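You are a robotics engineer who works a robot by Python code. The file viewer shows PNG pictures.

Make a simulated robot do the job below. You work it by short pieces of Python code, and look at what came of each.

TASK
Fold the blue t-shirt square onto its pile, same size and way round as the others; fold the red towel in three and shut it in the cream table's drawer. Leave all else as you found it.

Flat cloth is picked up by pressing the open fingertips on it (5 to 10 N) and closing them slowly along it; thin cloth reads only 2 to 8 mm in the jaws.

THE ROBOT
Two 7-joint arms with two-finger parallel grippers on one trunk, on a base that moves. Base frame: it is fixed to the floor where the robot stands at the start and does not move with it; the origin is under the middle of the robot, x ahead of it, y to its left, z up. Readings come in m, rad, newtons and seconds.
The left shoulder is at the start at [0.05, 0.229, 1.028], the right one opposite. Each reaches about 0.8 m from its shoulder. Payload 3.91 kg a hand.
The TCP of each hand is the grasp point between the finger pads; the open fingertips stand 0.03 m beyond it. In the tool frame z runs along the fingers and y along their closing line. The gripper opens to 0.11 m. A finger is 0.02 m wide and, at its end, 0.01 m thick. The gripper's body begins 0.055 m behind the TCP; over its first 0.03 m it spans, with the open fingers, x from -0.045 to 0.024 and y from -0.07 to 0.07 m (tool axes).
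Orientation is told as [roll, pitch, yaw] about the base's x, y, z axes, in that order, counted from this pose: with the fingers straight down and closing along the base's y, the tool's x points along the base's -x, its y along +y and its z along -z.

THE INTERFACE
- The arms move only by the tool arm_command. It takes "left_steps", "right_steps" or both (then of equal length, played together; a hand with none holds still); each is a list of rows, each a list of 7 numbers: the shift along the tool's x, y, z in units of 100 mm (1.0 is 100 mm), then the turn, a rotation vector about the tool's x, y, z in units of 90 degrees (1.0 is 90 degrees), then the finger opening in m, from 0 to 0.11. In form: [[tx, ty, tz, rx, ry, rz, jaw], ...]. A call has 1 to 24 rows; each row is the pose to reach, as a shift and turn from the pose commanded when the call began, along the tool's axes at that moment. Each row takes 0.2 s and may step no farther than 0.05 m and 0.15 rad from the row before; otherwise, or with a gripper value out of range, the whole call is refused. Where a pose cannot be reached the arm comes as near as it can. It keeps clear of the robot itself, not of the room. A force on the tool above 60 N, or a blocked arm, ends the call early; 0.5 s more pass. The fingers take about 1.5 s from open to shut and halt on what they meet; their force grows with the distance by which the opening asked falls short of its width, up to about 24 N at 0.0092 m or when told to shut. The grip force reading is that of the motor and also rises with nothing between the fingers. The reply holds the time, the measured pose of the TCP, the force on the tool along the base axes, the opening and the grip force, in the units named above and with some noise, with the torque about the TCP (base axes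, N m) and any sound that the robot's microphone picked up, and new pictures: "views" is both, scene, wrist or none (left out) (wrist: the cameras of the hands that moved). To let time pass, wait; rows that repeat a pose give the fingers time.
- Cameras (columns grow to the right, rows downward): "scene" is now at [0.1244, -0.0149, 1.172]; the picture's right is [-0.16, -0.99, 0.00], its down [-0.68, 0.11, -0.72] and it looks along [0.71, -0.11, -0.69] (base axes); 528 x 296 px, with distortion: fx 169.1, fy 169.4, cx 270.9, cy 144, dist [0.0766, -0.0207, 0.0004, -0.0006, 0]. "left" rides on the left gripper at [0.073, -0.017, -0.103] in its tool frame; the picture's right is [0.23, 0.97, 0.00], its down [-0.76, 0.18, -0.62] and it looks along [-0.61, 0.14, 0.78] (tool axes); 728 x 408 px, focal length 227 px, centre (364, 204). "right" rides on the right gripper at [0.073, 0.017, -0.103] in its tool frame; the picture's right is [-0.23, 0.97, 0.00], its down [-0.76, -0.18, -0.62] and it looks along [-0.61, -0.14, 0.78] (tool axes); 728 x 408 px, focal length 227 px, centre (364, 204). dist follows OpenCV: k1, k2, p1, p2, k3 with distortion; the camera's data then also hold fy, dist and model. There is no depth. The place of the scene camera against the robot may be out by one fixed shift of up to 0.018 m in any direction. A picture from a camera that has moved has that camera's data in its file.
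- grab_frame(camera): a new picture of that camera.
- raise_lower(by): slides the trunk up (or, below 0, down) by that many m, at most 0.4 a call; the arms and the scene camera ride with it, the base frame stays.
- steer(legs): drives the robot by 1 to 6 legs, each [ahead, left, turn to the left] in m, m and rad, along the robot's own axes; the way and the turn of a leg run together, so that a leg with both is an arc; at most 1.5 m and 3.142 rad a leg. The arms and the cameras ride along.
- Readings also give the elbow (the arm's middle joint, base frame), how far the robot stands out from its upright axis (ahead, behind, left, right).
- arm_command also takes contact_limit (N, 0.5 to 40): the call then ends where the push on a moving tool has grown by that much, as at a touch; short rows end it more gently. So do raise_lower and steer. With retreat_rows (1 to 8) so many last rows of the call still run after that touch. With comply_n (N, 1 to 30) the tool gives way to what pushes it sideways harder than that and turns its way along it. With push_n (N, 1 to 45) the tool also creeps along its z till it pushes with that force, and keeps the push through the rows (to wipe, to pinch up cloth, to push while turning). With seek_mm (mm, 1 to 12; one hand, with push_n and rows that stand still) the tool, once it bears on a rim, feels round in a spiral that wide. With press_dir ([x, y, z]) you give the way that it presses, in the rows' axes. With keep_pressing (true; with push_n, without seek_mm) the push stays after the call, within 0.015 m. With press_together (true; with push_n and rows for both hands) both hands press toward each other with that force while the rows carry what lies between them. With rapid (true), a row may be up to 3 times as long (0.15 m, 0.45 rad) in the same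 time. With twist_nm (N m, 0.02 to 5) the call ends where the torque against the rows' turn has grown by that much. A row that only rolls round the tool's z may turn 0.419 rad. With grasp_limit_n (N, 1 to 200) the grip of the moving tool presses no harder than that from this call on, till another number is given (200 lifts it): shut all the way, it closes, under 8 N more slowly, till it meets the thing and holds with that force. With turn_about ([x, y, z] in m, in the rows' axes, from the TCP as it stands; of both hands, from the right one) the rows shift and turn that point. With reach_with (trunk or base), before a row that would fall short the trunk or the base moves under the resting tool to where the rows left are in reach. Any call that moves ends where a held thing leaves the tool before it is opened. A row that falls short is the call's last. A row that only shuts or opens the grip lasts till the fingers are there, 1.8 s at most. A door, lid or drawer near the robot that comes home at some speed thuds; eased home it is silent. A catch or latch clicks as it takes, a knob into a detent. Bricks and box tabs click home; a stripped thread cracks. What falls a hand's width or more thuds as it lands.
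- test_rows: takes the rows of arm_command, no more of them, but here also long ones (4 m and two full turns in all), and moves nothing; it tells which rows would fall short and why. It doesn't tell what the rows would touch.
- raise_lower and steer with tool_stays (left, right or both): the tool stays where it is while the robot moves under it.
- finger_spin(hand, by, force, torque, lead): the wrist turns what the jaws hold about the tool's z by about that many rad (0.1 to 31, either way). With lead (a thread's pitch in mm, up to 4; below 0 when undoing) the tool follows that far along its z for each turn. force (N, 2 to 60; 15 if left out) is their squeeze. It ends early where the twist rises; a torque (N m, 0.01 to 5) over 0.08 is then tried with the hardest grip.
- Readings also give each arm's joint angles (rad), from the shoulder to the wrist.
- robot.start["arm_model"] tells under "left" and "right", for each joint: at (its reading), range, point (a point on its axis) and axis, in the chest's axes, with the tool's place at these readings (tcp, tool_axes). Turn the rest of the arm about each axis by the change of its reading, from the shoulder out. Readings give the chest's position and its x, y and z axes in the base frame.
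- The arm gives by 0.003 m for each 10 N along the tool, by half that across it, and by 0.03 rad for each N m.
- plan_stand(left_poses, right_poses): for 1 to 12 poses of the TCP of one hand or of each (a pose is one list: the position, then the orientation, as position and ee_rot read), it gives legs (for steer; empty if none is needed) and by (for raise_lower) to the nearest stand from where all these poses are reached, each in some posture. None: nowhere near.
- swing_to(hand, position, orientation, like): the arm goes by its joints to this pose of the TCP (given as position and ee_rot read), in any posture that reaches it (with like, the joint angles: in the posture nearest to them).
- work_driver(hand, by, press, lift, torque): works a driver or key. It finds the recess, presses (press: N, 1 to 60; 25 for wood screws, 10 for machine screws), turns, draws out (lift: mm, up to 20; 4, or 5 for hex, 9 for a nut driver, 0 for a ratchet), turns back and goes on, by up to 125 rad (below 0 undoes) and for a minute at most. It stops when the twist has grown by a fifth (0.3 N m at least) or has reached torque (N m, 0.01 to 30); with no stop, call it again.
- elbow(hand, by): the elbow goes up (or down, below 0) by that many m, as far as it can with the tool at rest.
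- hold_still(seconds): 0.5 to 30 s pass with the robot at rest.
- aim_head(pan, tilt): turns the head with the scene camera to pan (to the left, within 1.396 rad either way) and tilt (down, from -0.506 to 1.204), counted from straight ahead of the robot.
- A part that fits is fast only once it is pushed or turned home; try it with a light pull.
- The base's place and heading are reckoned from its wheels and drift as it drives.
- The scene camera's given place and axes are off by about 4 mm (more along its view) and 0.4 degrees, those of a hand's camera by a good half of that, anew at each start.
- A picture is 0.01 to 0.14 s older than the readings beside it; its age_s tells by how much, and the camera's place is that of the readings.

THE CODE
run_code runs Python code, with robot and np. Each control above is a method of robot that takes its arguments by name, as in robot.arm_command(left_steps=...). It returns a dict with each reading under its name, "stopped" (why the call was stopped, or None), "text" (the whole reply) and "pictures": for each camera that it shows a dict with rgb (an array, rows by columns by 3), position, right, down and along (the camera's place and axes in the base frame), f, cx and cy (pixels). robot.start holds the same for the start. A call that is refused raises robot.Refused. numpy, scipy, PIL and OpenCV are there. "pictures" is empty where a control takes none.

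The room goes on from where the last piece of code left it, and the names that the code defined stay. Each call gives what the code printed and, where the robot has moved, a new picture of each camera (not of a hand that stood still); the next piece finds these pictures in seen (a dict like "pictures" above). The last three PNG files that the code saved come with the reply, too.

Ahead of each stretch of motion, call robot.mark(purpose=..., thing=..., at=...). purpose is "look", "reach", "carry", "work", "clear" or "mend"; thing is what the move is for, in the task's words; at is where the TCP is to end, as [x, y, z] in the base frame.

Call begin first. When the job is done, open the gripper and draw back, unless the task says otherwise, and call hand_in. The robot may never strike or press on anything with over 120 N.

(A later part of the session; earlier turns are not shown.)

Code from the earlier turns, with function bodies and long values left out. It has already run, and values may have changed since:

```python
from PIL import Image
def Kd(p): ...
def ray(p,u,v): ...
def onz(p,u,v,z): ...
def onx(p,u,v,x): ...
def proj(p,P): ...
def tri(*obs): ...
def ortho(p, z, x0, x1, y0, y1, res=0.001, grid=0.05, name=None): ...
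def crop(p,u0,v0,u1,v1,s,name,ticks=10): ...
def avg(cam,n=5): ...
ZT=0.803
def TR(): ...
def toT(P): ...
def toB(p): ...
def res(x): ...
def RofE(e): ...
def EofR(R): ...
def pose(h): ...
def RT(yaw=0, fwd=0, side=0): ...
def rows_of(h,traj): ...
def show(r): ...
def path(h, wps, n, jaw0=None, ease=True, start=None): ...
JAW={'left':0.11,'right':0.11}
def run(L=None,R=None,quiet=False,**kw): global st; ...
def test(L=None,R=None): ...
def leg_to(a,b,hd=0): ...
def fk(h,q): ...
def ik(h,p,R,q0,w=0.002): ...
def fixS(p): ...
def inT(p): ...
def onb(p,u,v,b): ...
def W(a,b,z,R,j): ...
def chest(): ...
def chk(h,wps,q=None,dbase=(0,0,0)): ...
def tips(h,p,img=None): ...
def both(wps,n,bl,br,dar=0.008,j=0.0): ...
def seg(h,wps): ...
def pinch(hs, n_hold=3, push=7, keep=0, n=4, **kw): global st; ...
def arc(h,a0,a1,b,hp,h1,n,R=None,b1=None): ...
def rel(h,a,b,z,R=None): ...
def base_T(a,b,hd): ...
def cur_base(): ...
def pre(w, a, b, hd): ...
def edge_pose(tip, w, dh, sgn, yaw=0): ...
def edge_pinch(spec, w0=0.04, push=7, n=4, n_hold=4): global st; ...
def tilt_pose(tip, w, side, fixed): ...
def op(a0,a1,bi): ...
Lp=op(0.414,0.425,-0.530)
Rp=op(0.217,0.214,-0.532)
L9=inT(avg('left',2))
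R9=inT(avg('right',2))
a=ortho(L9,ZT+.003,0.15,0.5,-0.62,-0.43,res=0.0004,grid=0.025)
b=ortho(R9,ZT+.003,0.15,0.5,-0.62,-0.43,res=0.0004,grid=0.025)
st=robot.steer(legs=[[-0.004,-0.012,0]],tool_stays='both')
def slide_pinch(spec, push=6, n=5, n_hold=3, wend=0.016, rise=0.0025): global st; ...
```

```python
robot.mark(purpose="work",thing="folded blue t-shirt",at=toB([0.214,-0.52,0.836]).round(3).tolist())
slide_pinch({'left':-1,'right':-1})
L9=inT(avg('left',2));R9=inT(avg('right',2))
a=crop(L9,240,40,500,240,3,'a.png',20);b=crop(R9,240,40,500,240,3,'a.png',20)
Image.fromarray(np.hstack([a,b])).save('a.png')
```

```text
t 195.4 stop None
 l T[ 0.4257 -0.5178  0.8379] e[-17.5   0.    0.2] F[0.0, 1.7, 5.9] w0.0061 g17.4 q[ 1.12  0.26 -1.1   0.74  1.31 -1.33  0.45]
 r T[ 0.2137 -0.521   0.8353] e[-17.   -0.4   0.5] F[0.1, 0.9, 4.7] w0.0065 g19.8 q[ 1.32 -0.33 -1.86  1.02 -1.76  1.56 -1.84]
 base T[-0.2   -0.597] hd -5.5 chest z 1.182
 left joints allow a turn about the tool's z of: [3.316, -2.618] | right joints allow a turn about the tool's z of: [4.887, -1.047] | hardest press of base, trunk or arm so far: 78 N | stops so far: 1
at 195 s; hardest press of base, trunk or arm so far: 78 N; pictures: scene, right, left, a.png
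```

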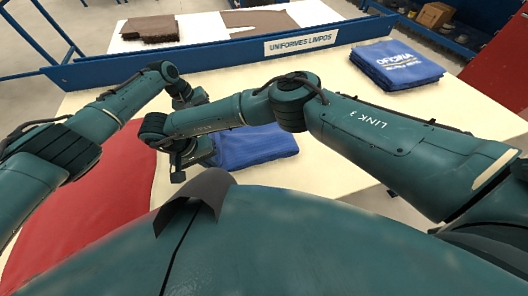

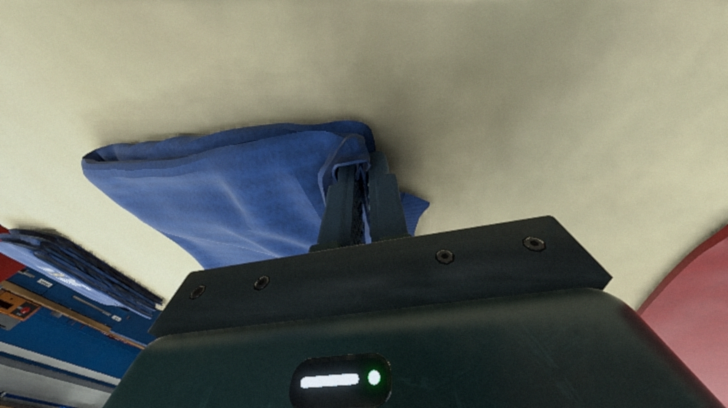

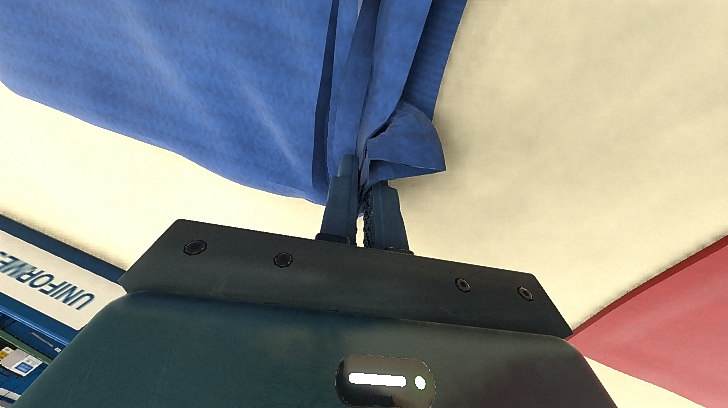

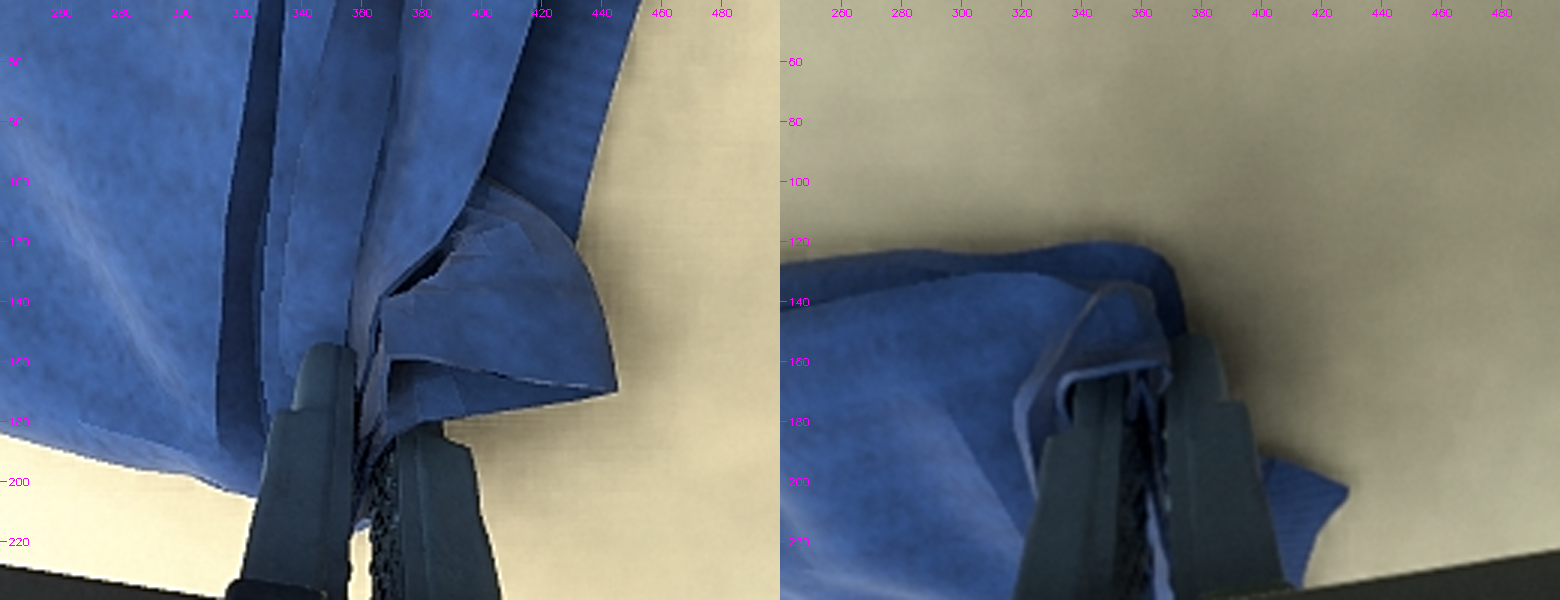

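```python
robot.mark(purpose="carry",thing="folded blue t-shirt",at=toB([0.214,-0.6,1.22]).round(3).tolist())
Lp=path('left',[W(0.425,-0.527,0.87,RT(0,0,-14),0),W(0.425,-0.55,0.94,RT(0,0,-8),0)],7)
Rp=path('right',[W(0.214,-0.53,0.868,RT(0,0,-14),0),W(0.214,-0.552,0.938,RT(0,0,-8),0)],7)
test(Lp,Rp);run(Lp,Rp)
L9=inT(avg('left',2));R9=inT(avg('right',2));S6=inT(fixS(avg('scene')))
a=crop(L9,240,0,500,240,3,'a.png',20);b=crop(R9,240,0,500,240,3,'a.png',20)
Image.fromarray(np.hstack([a,b])).save('a.png')
crop(S6,120,80,320,200,7,'b.png');
```

```text
every row is in reach
t 197.3 stop None
 l T[ 0.4246 -0.5495  0.937 ] e[-8.  -0.1  0.2] F[0.1, 0.3, -0.6] w0.0056 g16.5 q[ 1.3   0.2  -1.13  0.83  1.23 -1.57  0.66]
 r T[ 0.2149 -0.5528  0.9355] e[-8.   0.2 -0.1] F[0.3, 0.2, -0.2] w0.0063 g19.1 q[ 1.5  -0.07 -1.67  1.4  -1.65  1.6  -1.76]
 base T[-0.2   -0.597] hd -5.5 chest z 1.181
 left joints allow a turn about the tool's z of: [3.665, -2.443] | right joints allow a turn about the tool's z of: [4.887, -1.222] | hardest press of base, trunk or arm so far: 78 N | stops so far: 1
at 197 s; hardest press of base, trunk or arm so far: 78 N; pictures: scene, right, left, a.png, b.png
```

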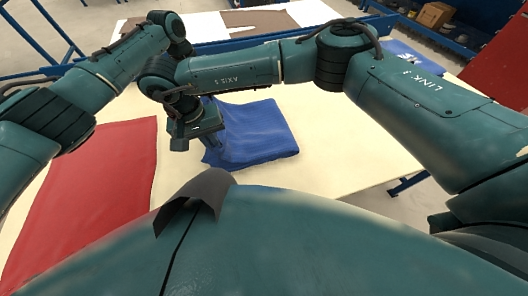

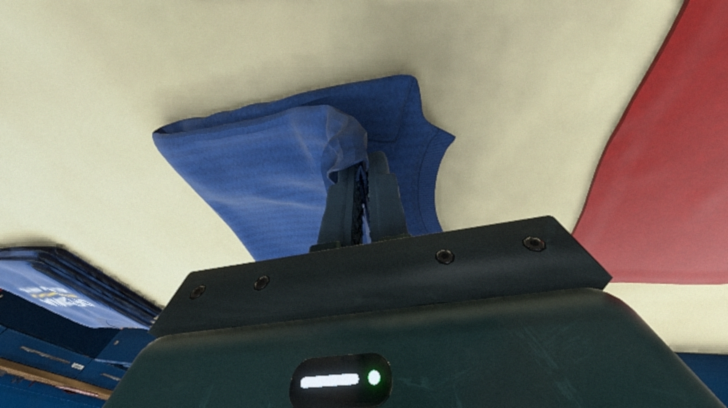

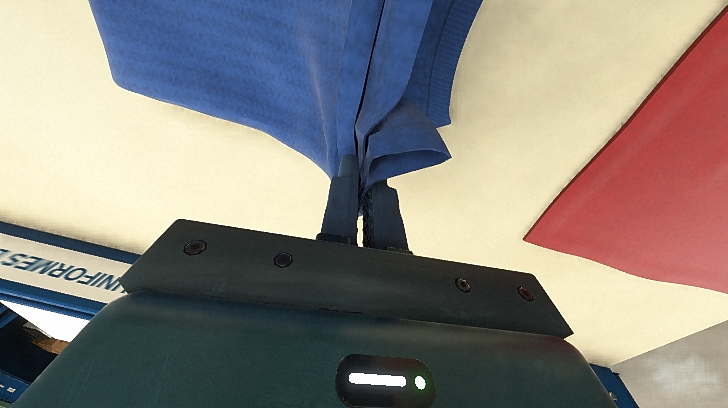

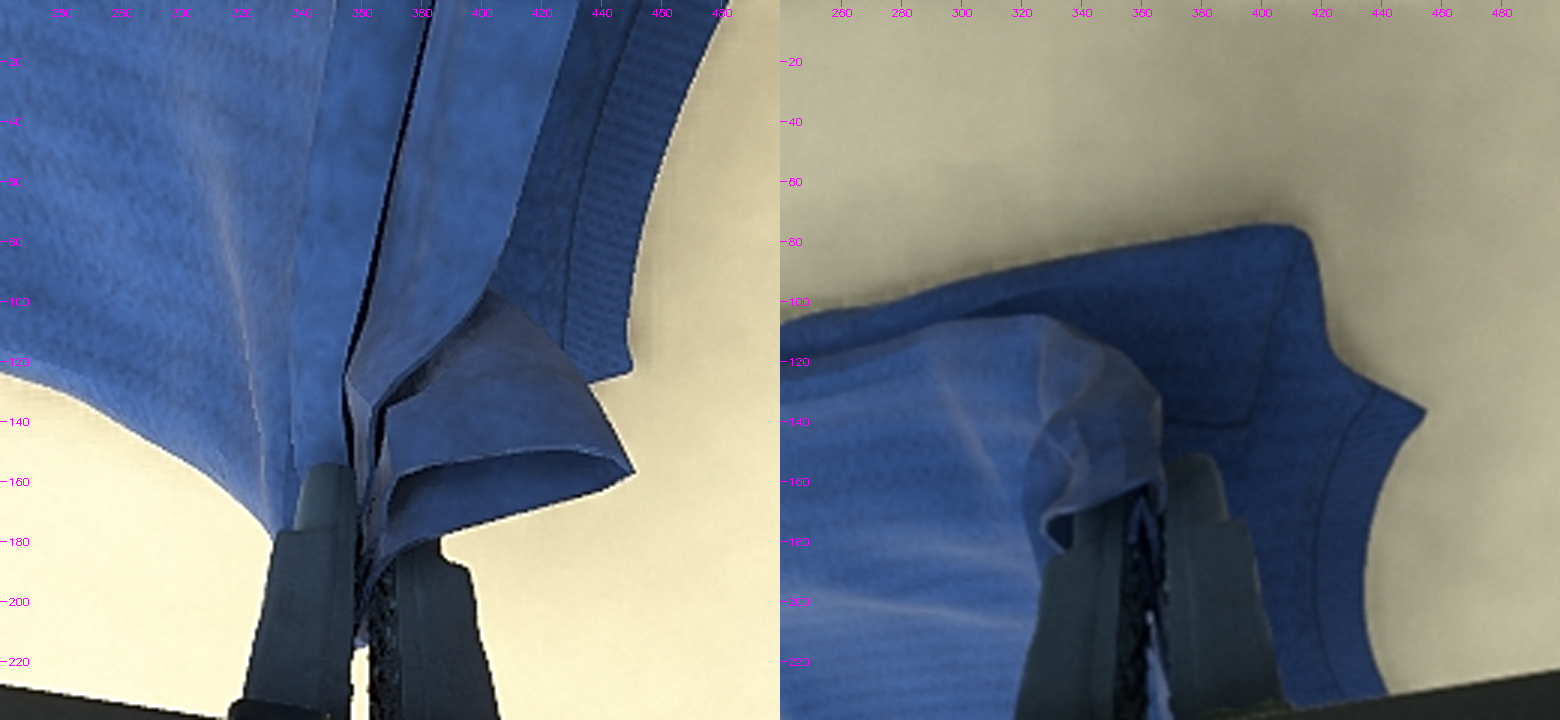

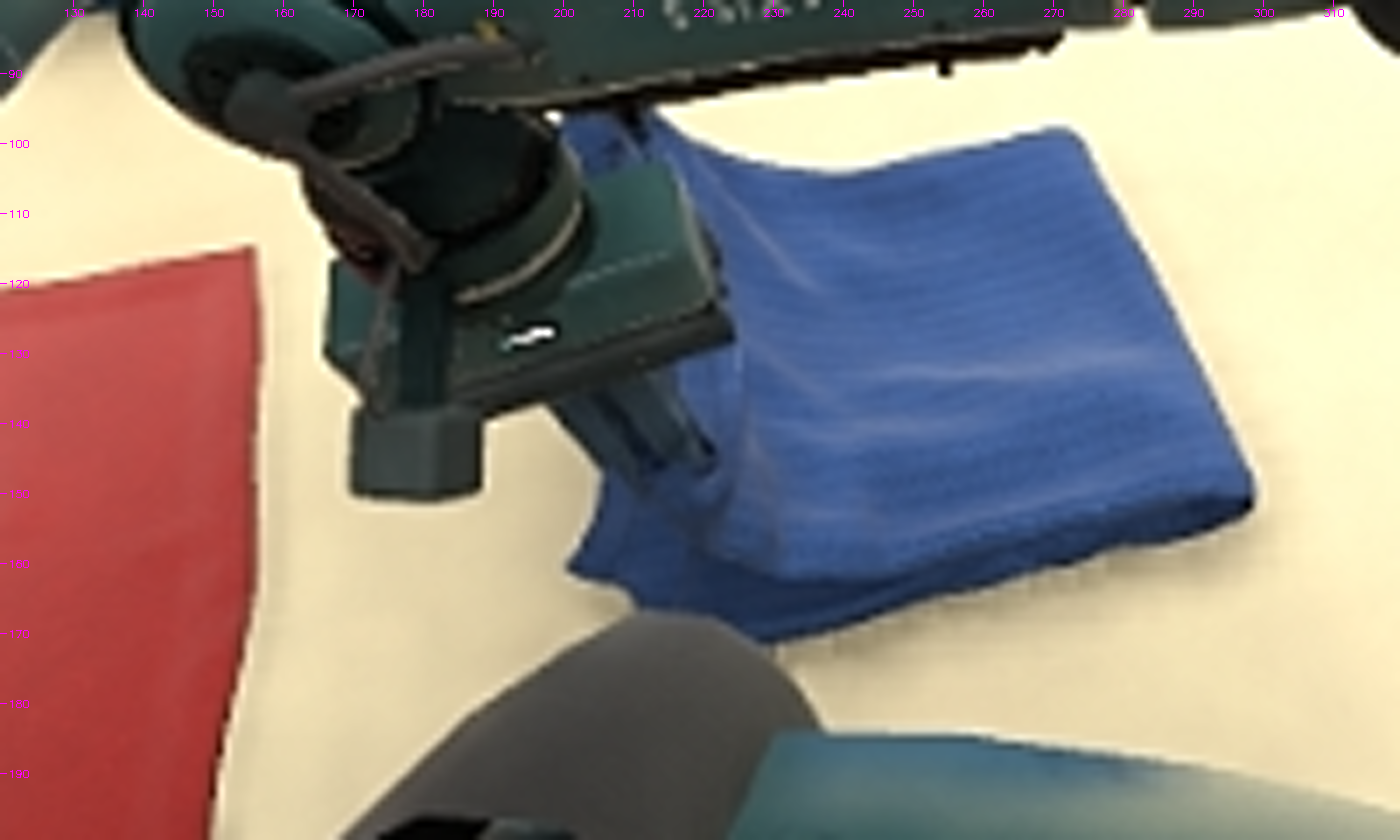

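```python
robot.mark(purpose="mend",thing="folded blue t-shirt",at=toB([0.212,-0.52,0.85]).round(3).tolist())
Lp=path('left',[W(0.421,-0.53,0.885,RT(0,0,-10),0),W(0.419,-0.517,0.851,RT(0,0,-10),0)],7)
Rp=path('right',[W(0.213,-0.533,0.885,RT(0,0,-10),0),W(0.212,-0.520,0.851,RT(0,0,-10),0)],7)
Rs=RT(0,0,-10)
Lp+=seg('left',[((0.419,-0.512,0.851),Rs,0.018),((0.419,-0.505,0.851),Rs,0.032),((0.419,-0.499,0.853),Rs,0.045),((0.419,-0.495,0.86),Rs,0.055),((0.42,-0.497,0.878),Rs,0.065),((0.423,-0.506,0.89),RT(0,0,-8),0.075),((0.426,-0.516,0.89),RT(0,0,-6),0.078)])
Rp+=seg('right',[((0.212,-0.515,0.851),Rs,0.018),((0.212,-0.508,0.851),Rs,0.032),((0.212,-0.502,0.853),Rs,0.045),((0.212,-0.499,0.86),Rs,0.055),((0.212,-0.50,0.878),Rs,0.065),((0.212,-0.509,0.89),RT(0,0,-8),0.075),((0.212,-0.519,0.89),RT(0,0,-6),0.078)])
test(Lp,Rp);run(Lp,Rp)
L9=inT(avg('left',2));R9=inT(avg('right',2));S6=inT(fixS(avg('scene')))
a=crop(L9,240,0,500,240,3,'a.png',20);b=crop(R9,240,0,500,240,3,'a.png',20)
Image.fromarray(np.hstack([a,b])).save('a.png')
a=ortho(L9,ZT+.005,0.15,0.5,-0.65,-0.43,res=0.0004,grid=0.025)
b=ortho(R9,ZT+.005,0.15,0.5,-0.65,-0.43,res=0.0004,grid=0.025)
Image.fromarray(np.hstack([a,b])).save('b.png')
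```

```text
every row is in reach
t 200.7 stop None
 l T[ 0.426  -0.5159  0.8892] e[-5.8  0.2  0. ] F[0.2, 0.4, -0.4] w0.0784 g0.0 q[ 1.24  0.24 -1.18  0.81  1.21 -1.51  0.6 ]
 r T[ 0.2123 -0.5186  0.8907] e[-5.9  0.  -0. ] F[0.4, 0.2, -0.2] w0.0780 g0.1 q[ 1.42 -0.17 -1.72  1.28 -1.7   1.51 -1.77]
 base T[-0.2   -0.597] hd -5.5 chest z 1.181
 left joints allow a turn about the tool's z of: [3.491, -2.443] | right joints allow a turn about the tool's z of: [4.887, -1.222] | hardest press of base, trunk or arm so far: 78 N | stops so far: 1
at 201 s; hardest press of base, trunk or arm so far: 78 N; pictures: scene, right, left, a.png, b.png
```

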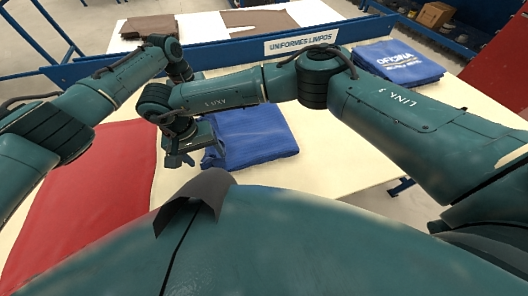

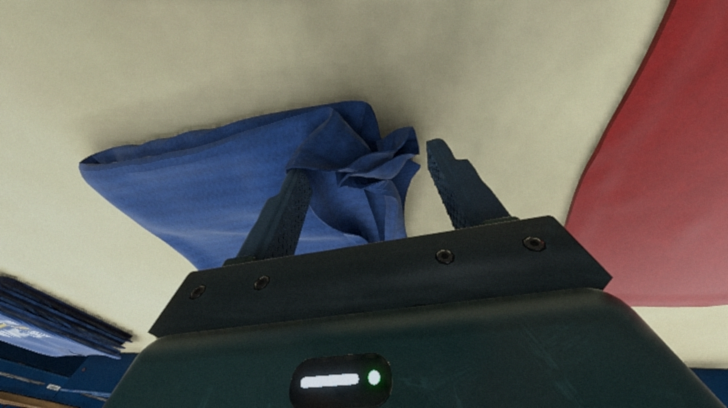

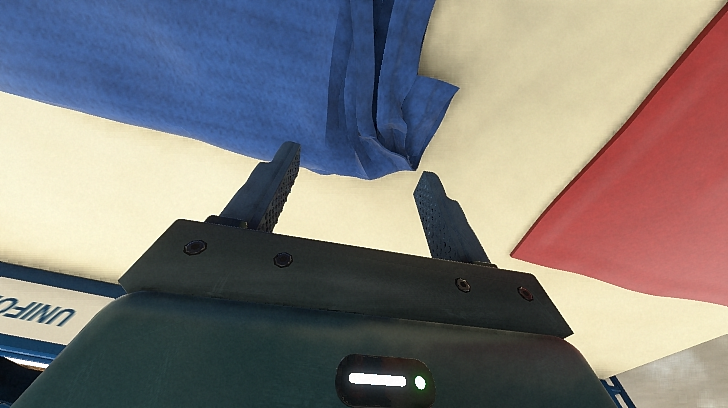

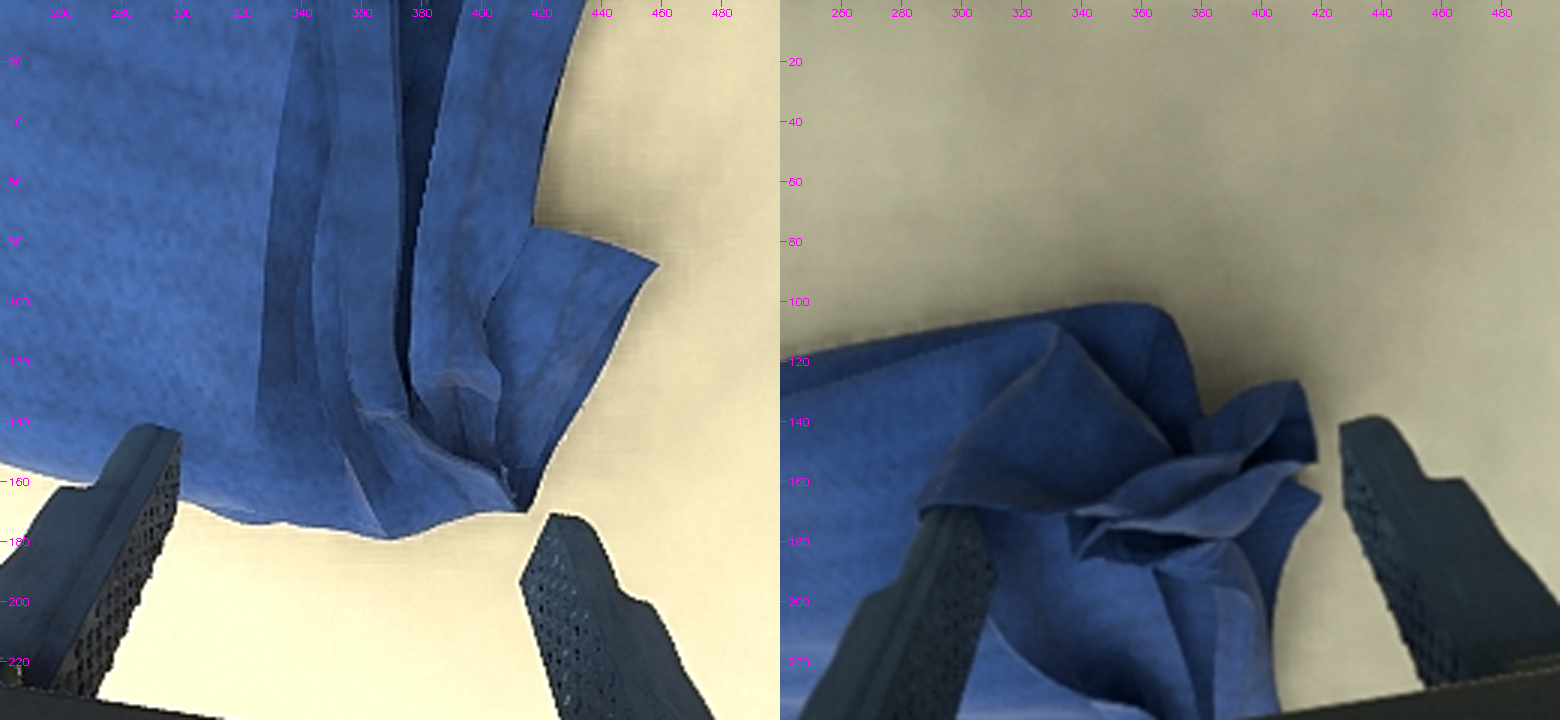

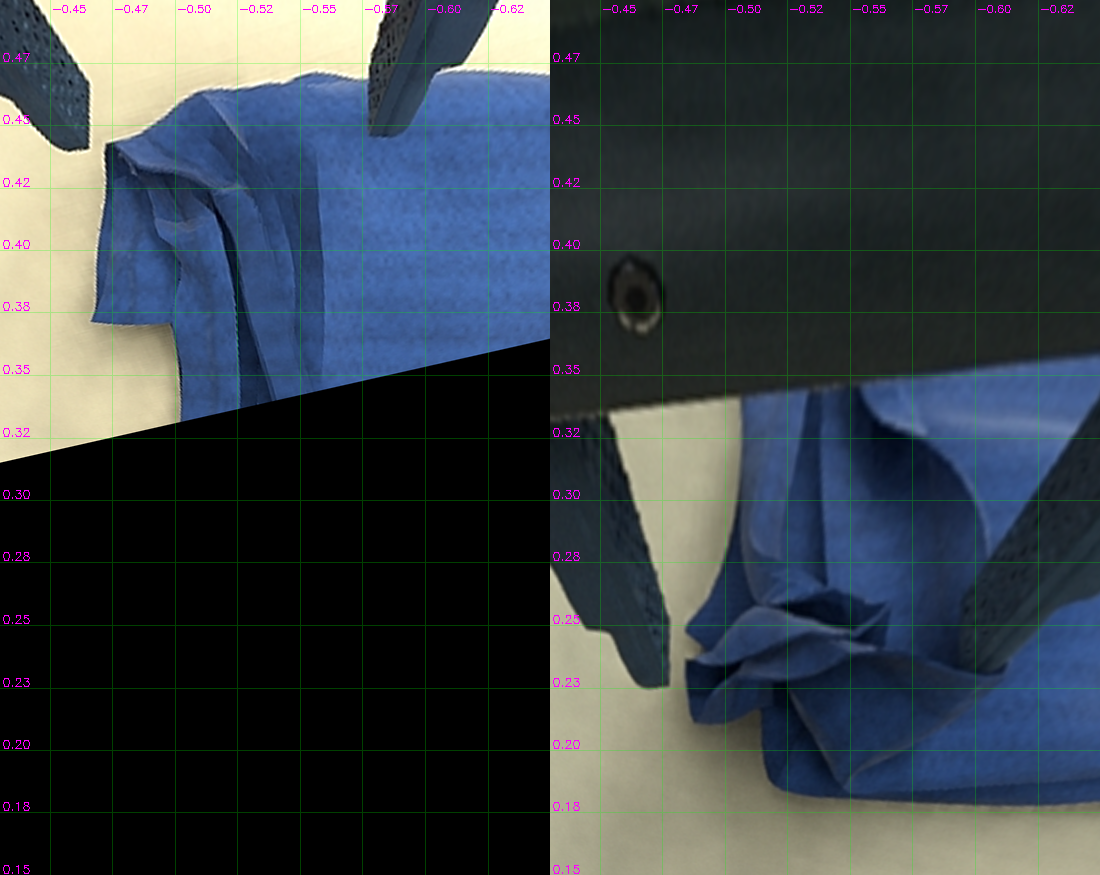

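```python
R6_=RT(0,0,-2)
Rp=path('right',[W(0.213,-0.49,0.878,RT(0,0,-3),0.06),W(0.214,-0.472,0.868,RT(0,0,2),0.035),W(0.214,-0.462,0.872,RT(0,0,5),0.03),W(0.214,-0.468,0.90,RT(0,0,3),0.04),W(0.214,-0.49,0.93,RT(0,0,0),0.06)],12)
test(None,Rp);run(None,Rp)
L9=inT(avg('left',2));R9=inT(avg('right',2));S6=inT(fixS(avg('scene')))
a=crop(L9,240,0,500,240,3,'a.png',20);b=crop(R9,160,0,420,240,3,'a.png',20)
Image.fromarray(np.hstack([a,b])).save('a.png')
a=ortho(L9,ZT+.008,0.15,0.5,-0.65,-0.43,res=0.0004,grid=0.025)
b=ortho(R9,ZT+.008,0.15,0.5,-0.65,-0.43,res=0.0004,grid=0.025)
Image.fromarray(np.hstack([a,b])).save('b.png')
crop(S6,180,90,320,190,9,'c.png');
```

```text
every row is in reach
t 204.0 stop None
 l T[ 0.4263 -0.5164  0.8895] e[-5.9  0.2 -0. ] F[0.0, 0.3, -0.1] w0.0784 g0.1 q[ 1.24  0.24 -1.17  0.81  1.21 -1.51  0.6 ]
 r T[ 0.2135 -0.4898  0.9303] e[ 0.2  0.2 -0.1] F[-0.1, 0.1, -0.1] w0.0604 g0.1 q[ 1.46 -0.18 -1.64  1.27 -1.66  1.49 -1.77]
 base T[-0.2   -0.597] hd -5.5 chest z 1.181
 right joints allow a turn about the tool's z of: [1.222, -1.222] | hardest press of base, trunk or arm so far: 78 N | stops so far: 1
at 204 s; hardest press of base, trunk or arm so far: 78 N; pictures: scene, right, a.png, b.png, c.png
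```

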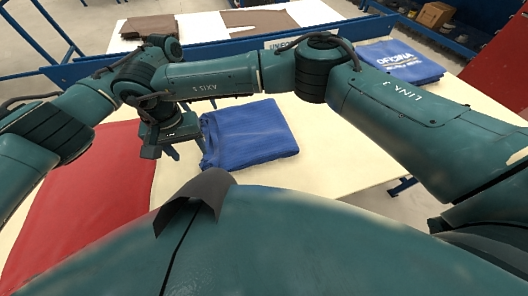

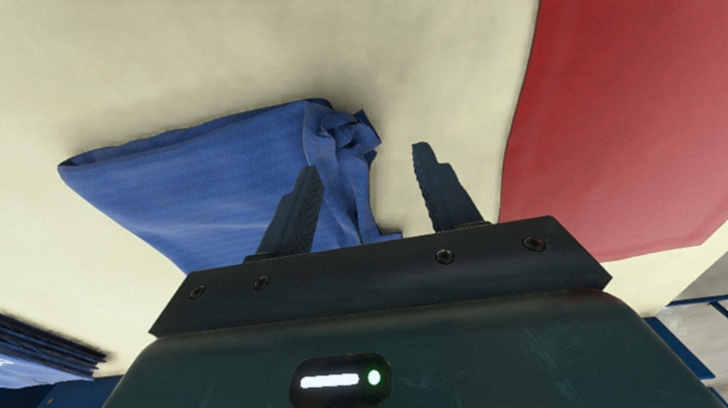

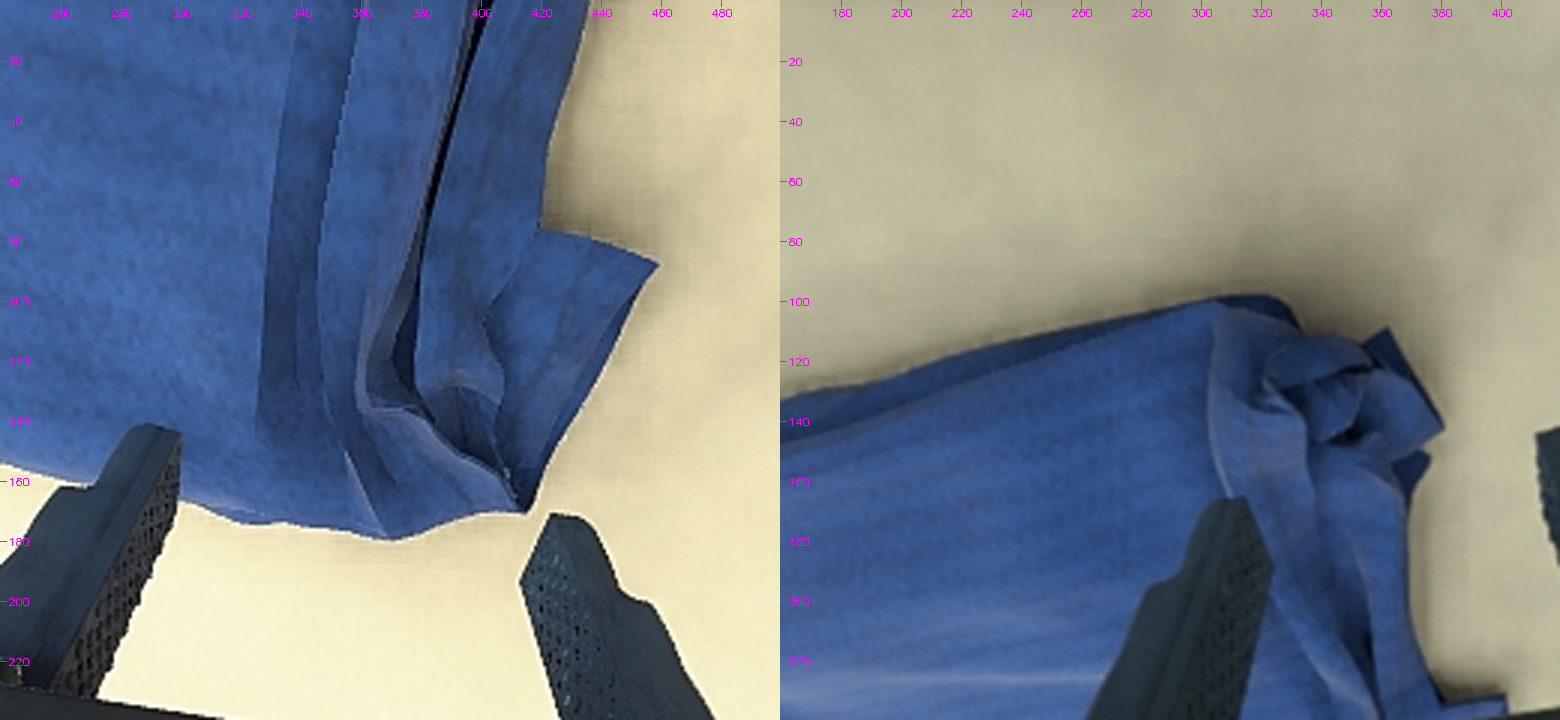

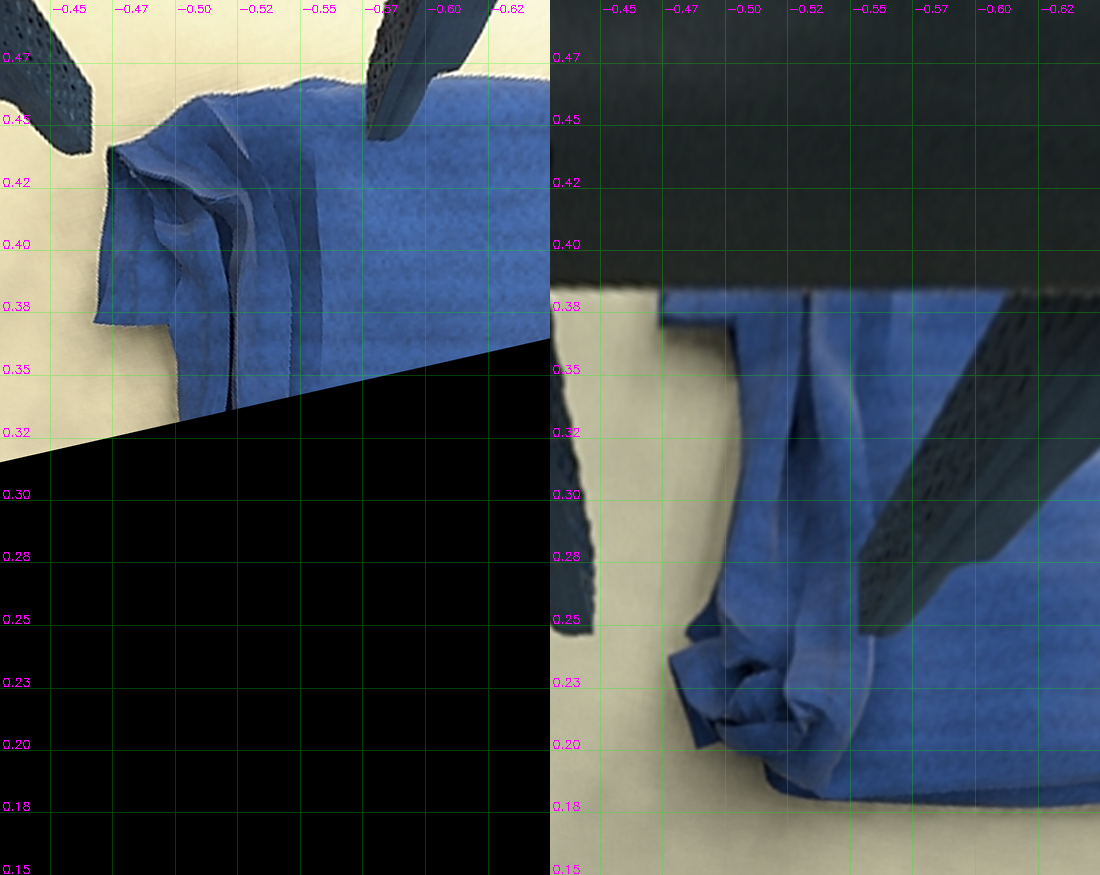

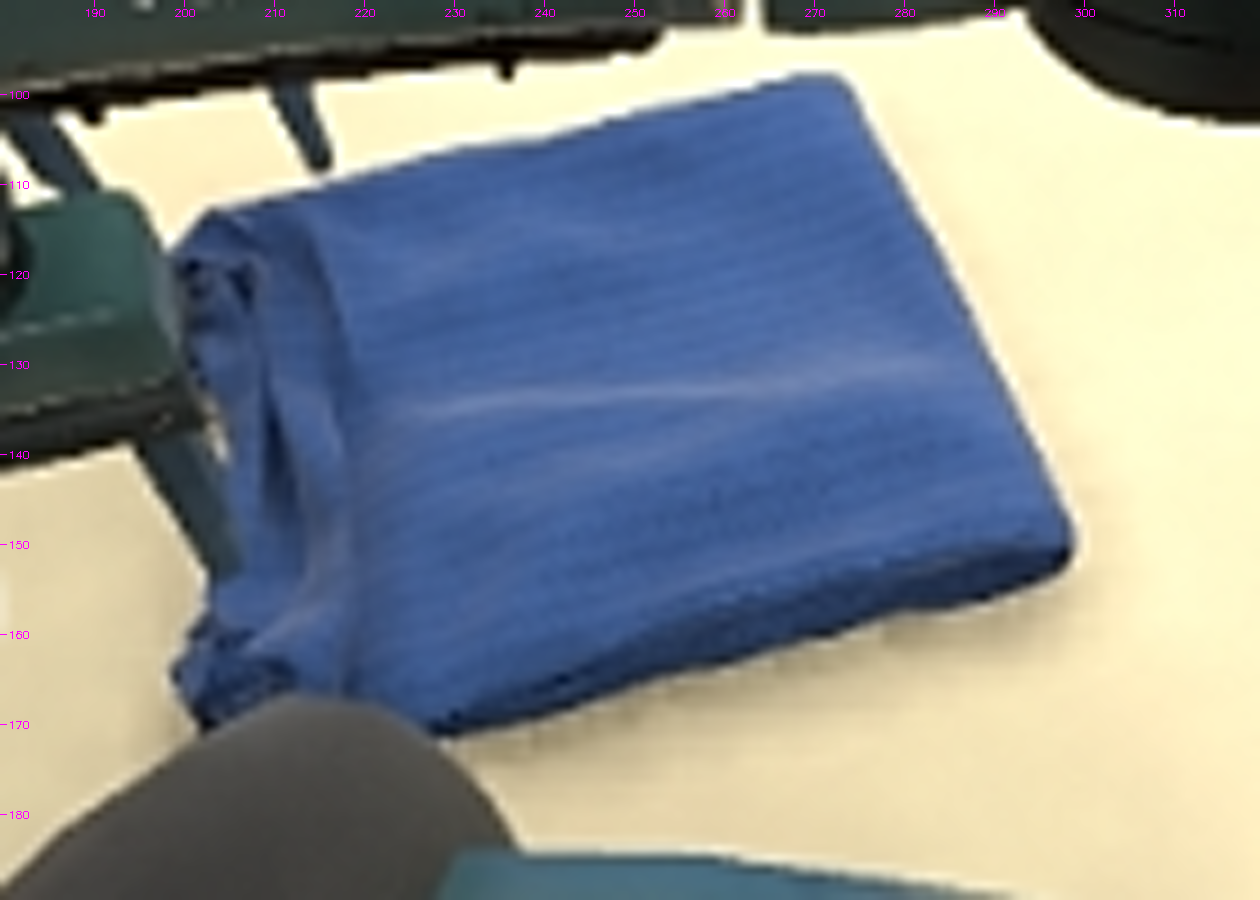

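```python
robot.mark(purpose="reach",thing="folded blue t-shirt",at=toB([0.215,-0.81,0.92]).round(3).tolist())
B2=(-0.198,-0.90,-9)
Lp=path('left',[pre(W(0.418,-0.815,0.93,RT(0,0,6),0.05),*B2)],6)
Rp=path('right',[pre(W(0.216,-0.815,0.93,RT(0,0,6),0.05),*B2)],6)
print(toT(Lp[-1][0]),toT(Rp[-1][0]))
test(Lp,Rp);run(Lp,Rp)
st=robot.steer(legs=[leg_to(*B2)]);show(st)
L9=inT(avg('left',2));R9=inT(avg('right',2));S6=inT(fixS(avg('scene')))
a=ortho(L9,ZT+.012,0.15,0.5,-0.9,-0.6,res=0.0004,grid=0.025)
b=ortho(R9,ZT+.012,0.15,0.5,-0.9,-0.6,res=0.0004,grid=0.025)
Image.fromarray(np.hstack([a,b])).save('b.png')
ortho(S6,ZT+.012,0.1,0.55,-0.95,-0.35,res=0.0005,grid=0.05,name='c.png');
```

```text
[ 0.40993797 -0.47447374  0.93      ] [ 0.20831147 -0.48675195  0.93      ]
every row is in reach
t 205.7 stop None
 l T[ 0.41   -0.474   0.9303] e[ 6.  -0.2  3.5] F[-0.1, 0.1, 0.2] w0.0502 g0.1 q[ 1.3   0.34 -1.23  1.    1.14 -1.71  0.76]
 r T[ 0.2086 -0.4869  0.929 ] e[ 5.8 -0.1  3.7] F[0.0, 0.2, -0.3] w0.0503 g0.0 q[ 1.43 -0.13 -1.62  1.35 -1.67  1.41 -1.82]
 base T[-0.2   -0.597] hd -5.5 chest z 1.181
 left joints allow a turn about the tool's z of: [3.665, -2.269] | right joints allow a turn about the tool's z of: [4.887, -1.047] | hardest press of base, trunk or arm so far: 78 N | stops so far: 1
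t 209.0 stop None
 l T[ 0.4148 -0.8121  0.9301] e[ 6.  -0.1  0.4] F[-0.6, 0.1, 0.3] w0.0502 g0.1 q[ 1.3   0.34 -1.23  1.    1.14 -1.71  0.76]
 r T[ 0.2126 -0.8139  0.9293] e[ 5.7 -0.2  0.5] F[0.3, 0.3, -0.5] w0.0503 g0.2 q[ 1.44 -0.13 -1.62  1.35 -1.68  1.42 -1.82]
 base T[-0.197 -0.899] hd -8.8 chest z 1.181
 hardest press of base, trunk or arm so far: 78 N | stops so far: 1
at 209 s; hardest press of base, trunk or arm so far: 78 N; pictures: scene, right, left, b.png, c.png
```

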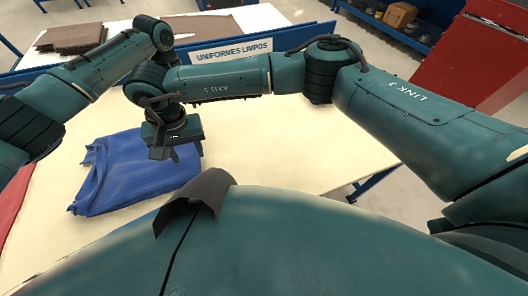

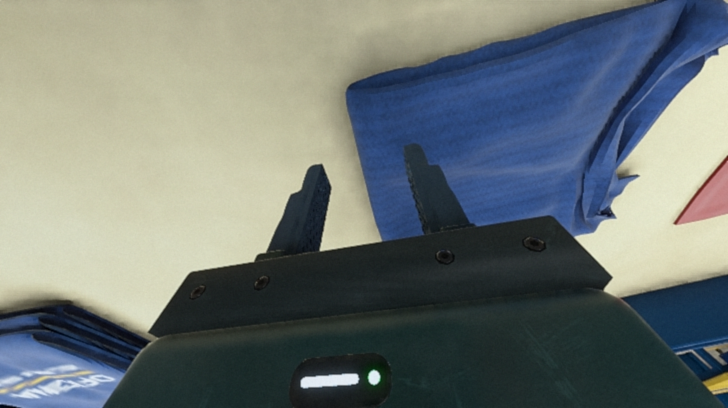

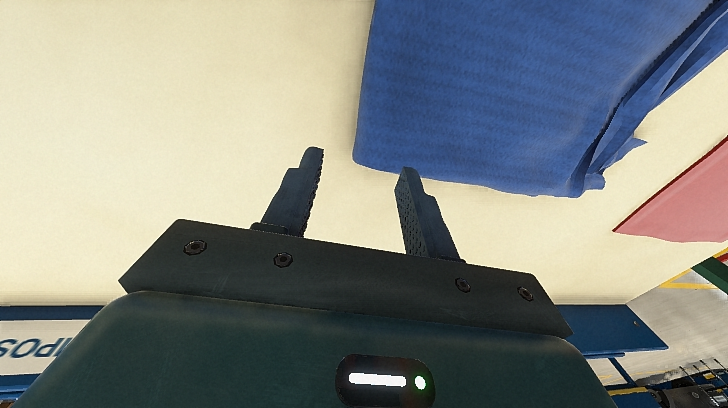

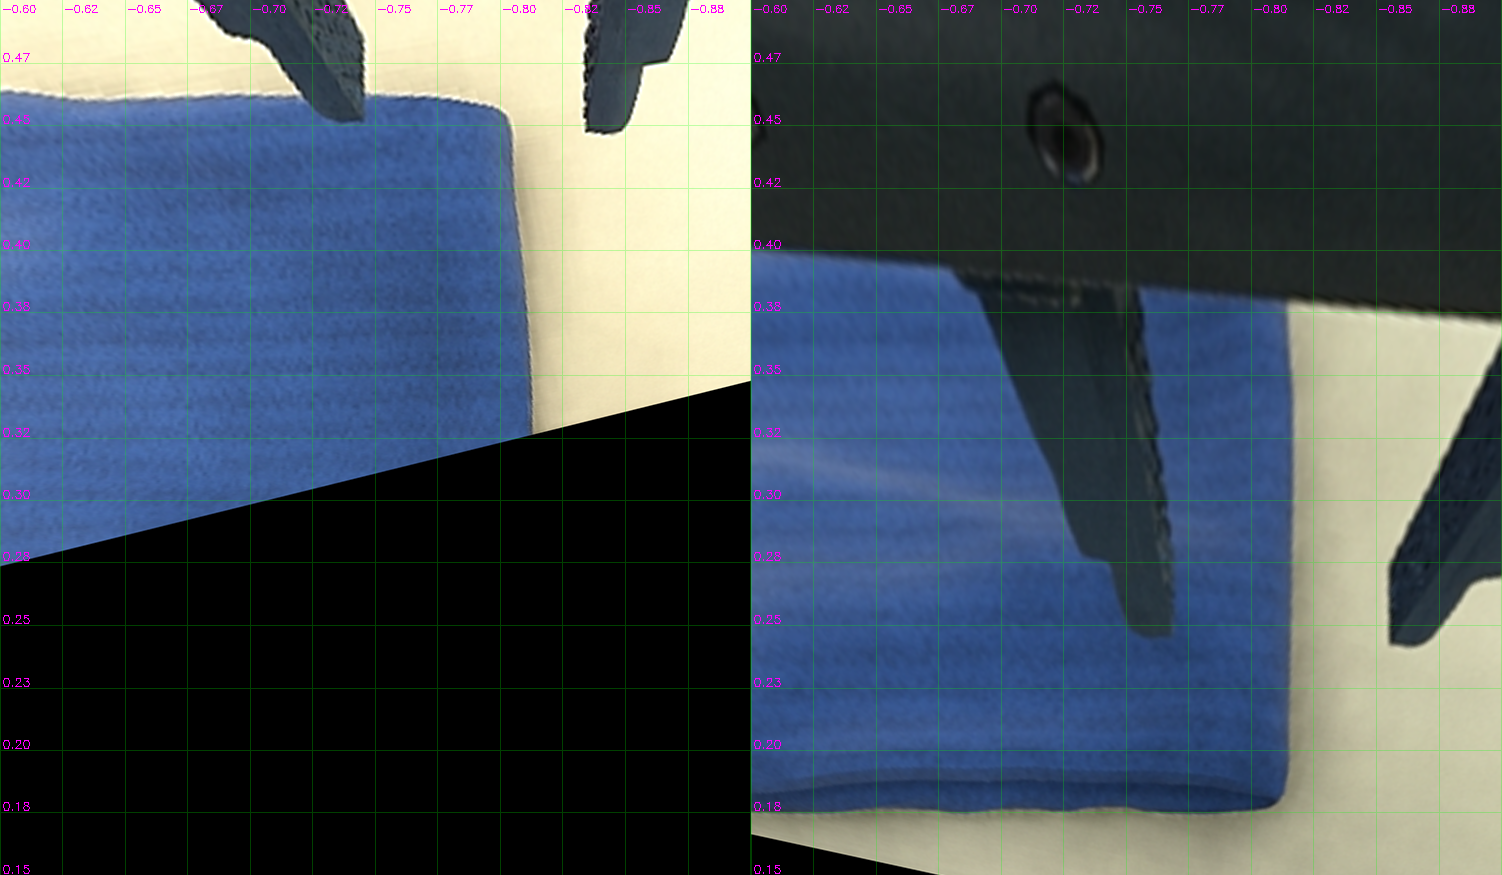

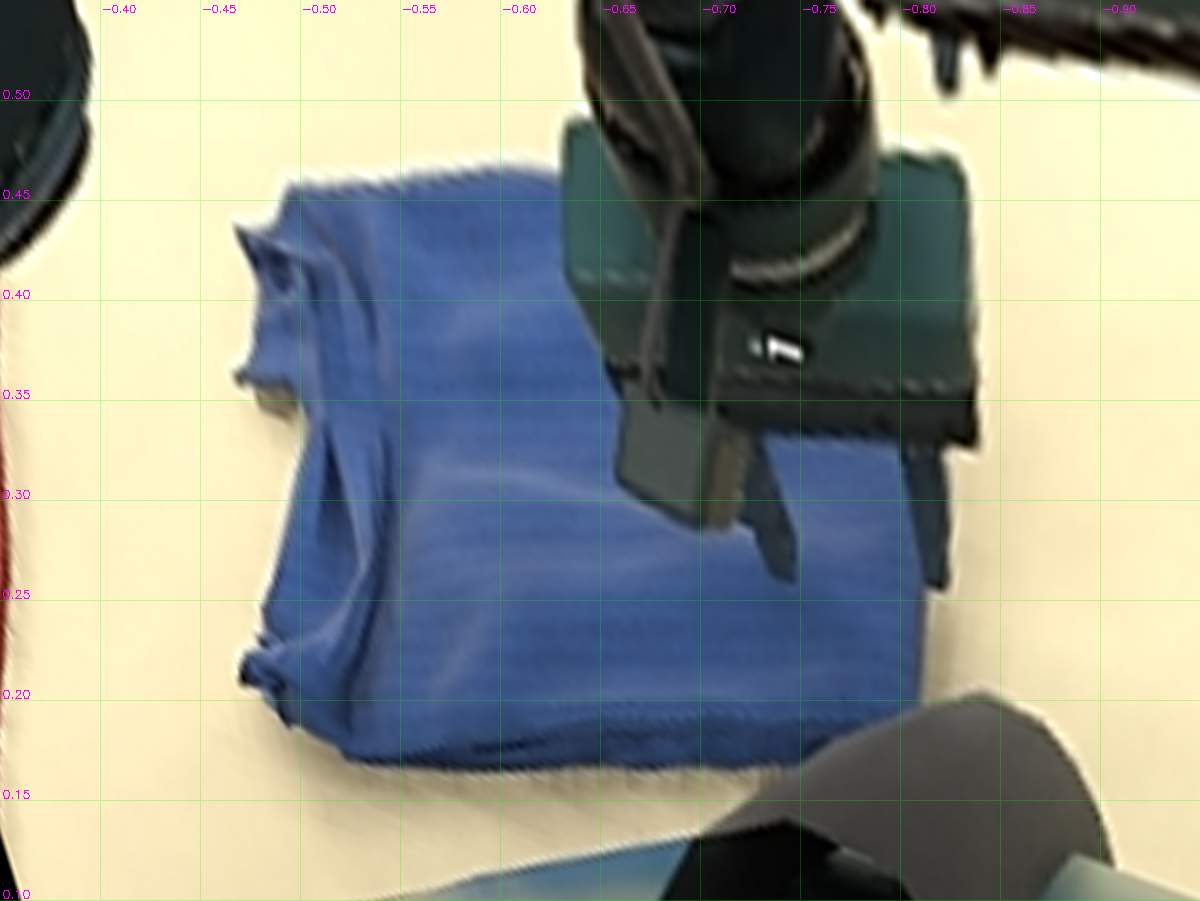

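```python
robot.mark(purpose="reach",thing="folded blue t-shirt",at=toB([0.211,-0.80,0.836]).round(3).tolist())
DH=0.008
pl=edge_pose([0.424,-0.763,ZT+0.012],0.05,DH,1);pr=edge_pose([0.211,-0.772,ZT+0.012],0.05,DH,1)
up=np.array([0,0,0.03])
Lp=path('left',[(pl[0]+up,pl[1],0.05),(pl[0],pl[1],0.05)],7);Rp=path('right',[(pr[0]+up,pr[1],0.05),(pr[0],pr[1],0.05)],7)
e1=edge_pose([0.424,-0.763,ZT+0.006],0.01,DH,1);e2=edge_pose([0.211,-0.772,ZT+0.006],0.01,DH,1)
test(Lp+[(e1[0],e1[1],0.04)],Rp+[(e2[0],e2[1],0.04)])
run(Lp,Rp)
print(st['left_wrist_torque'],st['right_wrist_torque'])
st=robot.arm_command(left_steps=[[0,0,0,0,0,0,0.05]]*4,right_steps=[[0,0,0,0,0,0,0.05]]*4,push_n=8);show(st)
for h in('left','right'):
    print(h,np.array(st[h+'_wrist_torque'])@TR(),[t.round(4) for t in tips(h,None)])
```

```text
every row is in reach
t 210.9 stop None
 l T[ 0.4235 -0.7927  0.8412] e[ 8.2 -0.2 -0. ] F[0.0, 0.0, 0.5] w0.0502 g0.1 q[ 1.18  0.28 -1.26  0.81  1.05 -1.54  0.65]
 r T[ 0.2113 -0.8012  0.8411] e[ 8.3  0.1 -0. ] F[-0.1, 0.5, 0.1] w0.0503 g0.0 q[ 1.28 -0.17 -1.72  1.23 -1.77  1.24 -1.86]
 base T[-0.197 -0.899] hd -8.8 chest z 1.181
 left joints allow a turn about the tool's z of: [3.665, -2.443] | right joints allow a turn about the tool's z of: [5.236, -1.047] | hardest press of base, trunk or arm so far: 78 N | stops so far: 1
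[0.04, -0.07, 0.0] [-0.07, -0.02, 0.0]
t 212.3 stop None
 l T[ 0.4242 -0.7924  0.8356] e[ 8.5 -0.1 -0. ] F[0.1, -0.2, 7.1] w0.0502 g0.5 q[ 1.18  0.26 -1.26  0.78  1.05 -1.52  0.64]
 r T[ 0.2115 -0.8007  0.8349] e[ 8.4 -0.1 -0.1] F[0.6, -0.2, 7.8] w0.0502 g0.1 q[ 1.26 -0.18 -1.73  1.21 -1.78  1.23 -1.87]
 base T[-0.197 -0.899] hd -8.8 chest z 1.181
 left joints allow a turn about the tool's z of: [3.665, -2.443] | right joints allow a turn about the tool's z of: [5.236, -1.047] | hardest press of base, trunk or arm so far: 78 N | stops so far: 1
left [ 0.02655179 -0.09641059 -0.03      ] [array([ 0.4242, -0.7631,  0.8097]), array([ 0.4243, -0.8128,  0.8022])]
right [-0.05449531  0.04722564 -0.01      ] [array([ 0.2117, -0.7714,  0.8089]), array([ 0.2116, -0.8211,  0.8015])]
at 212 s; hardest press of base, trunk or arm so far: 78 N; pictures: scene, right, left
```

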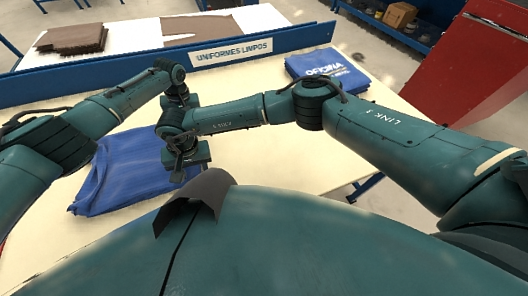

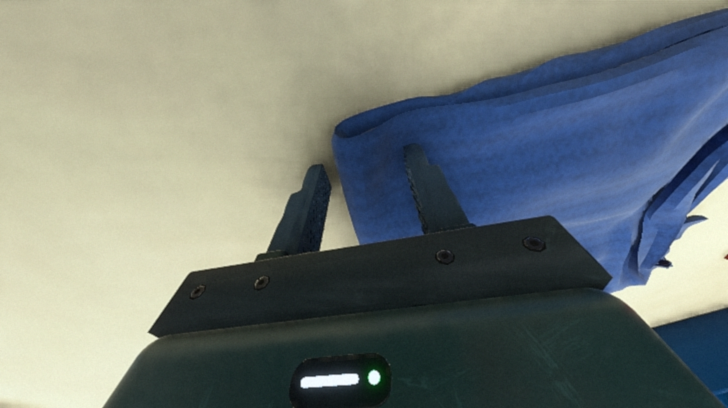

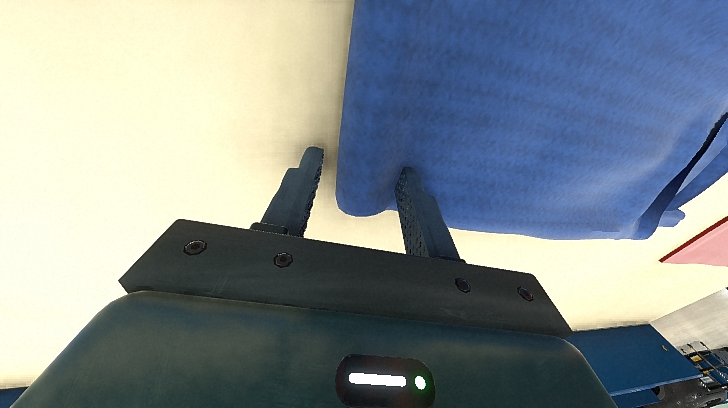

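```python
robot.mark(purpose="work",thing="folded blue t-shirt",at=toB([0.211,-0.79,0.833]).round(3).tolist())
edge_pinch({'left':(DH,1,0),'right':(DH,1,0)},w0=0.05,push=7,n=6,n_hold=1)
L9=inT(avg('left',2));R9=inT(avg('right',2))
a=crop(L9,240,40,500,240,3,'a.png',20);b=crop(R9,240,40,500,240,3,'a.png',20)
Image.fromarray(np.hstack([a,b])).save('a.png')
```

```text
t 214.6 stop None
 l T[ 0.4237 -0.7815  0.8347] e[26.4  0.  -0.2] F[-3.3, -0.5, 8.0] w0.0083 g22.4 q[ 1.22  0.1  -1.4   0.56  0.9  -1.62  0.65]
 r T[ 0.2112 -0.7898  0.8342] e[26.7 -0.1 -0.2] F[0.4, -1.1, 5.8] w0.0088 g24.4 q[ 1.17 -0.02 -1.65  1.33 -1.78  0.98 -1.95]
 base T[-0.197 -0.899] hd -8.8 chest z 1.181
 left joints allow a turn about the tool's z of: [3.665, -2.443] | right joints allow a turn about the tool's z of: [5.236, -1.047] | hardest press of base, trunk or arm so far: 78 N | stops so far: 1
at 216 s; hardest press of base, trunk or arm so far: 78 N; pictures: scene, right, left, a.png
```

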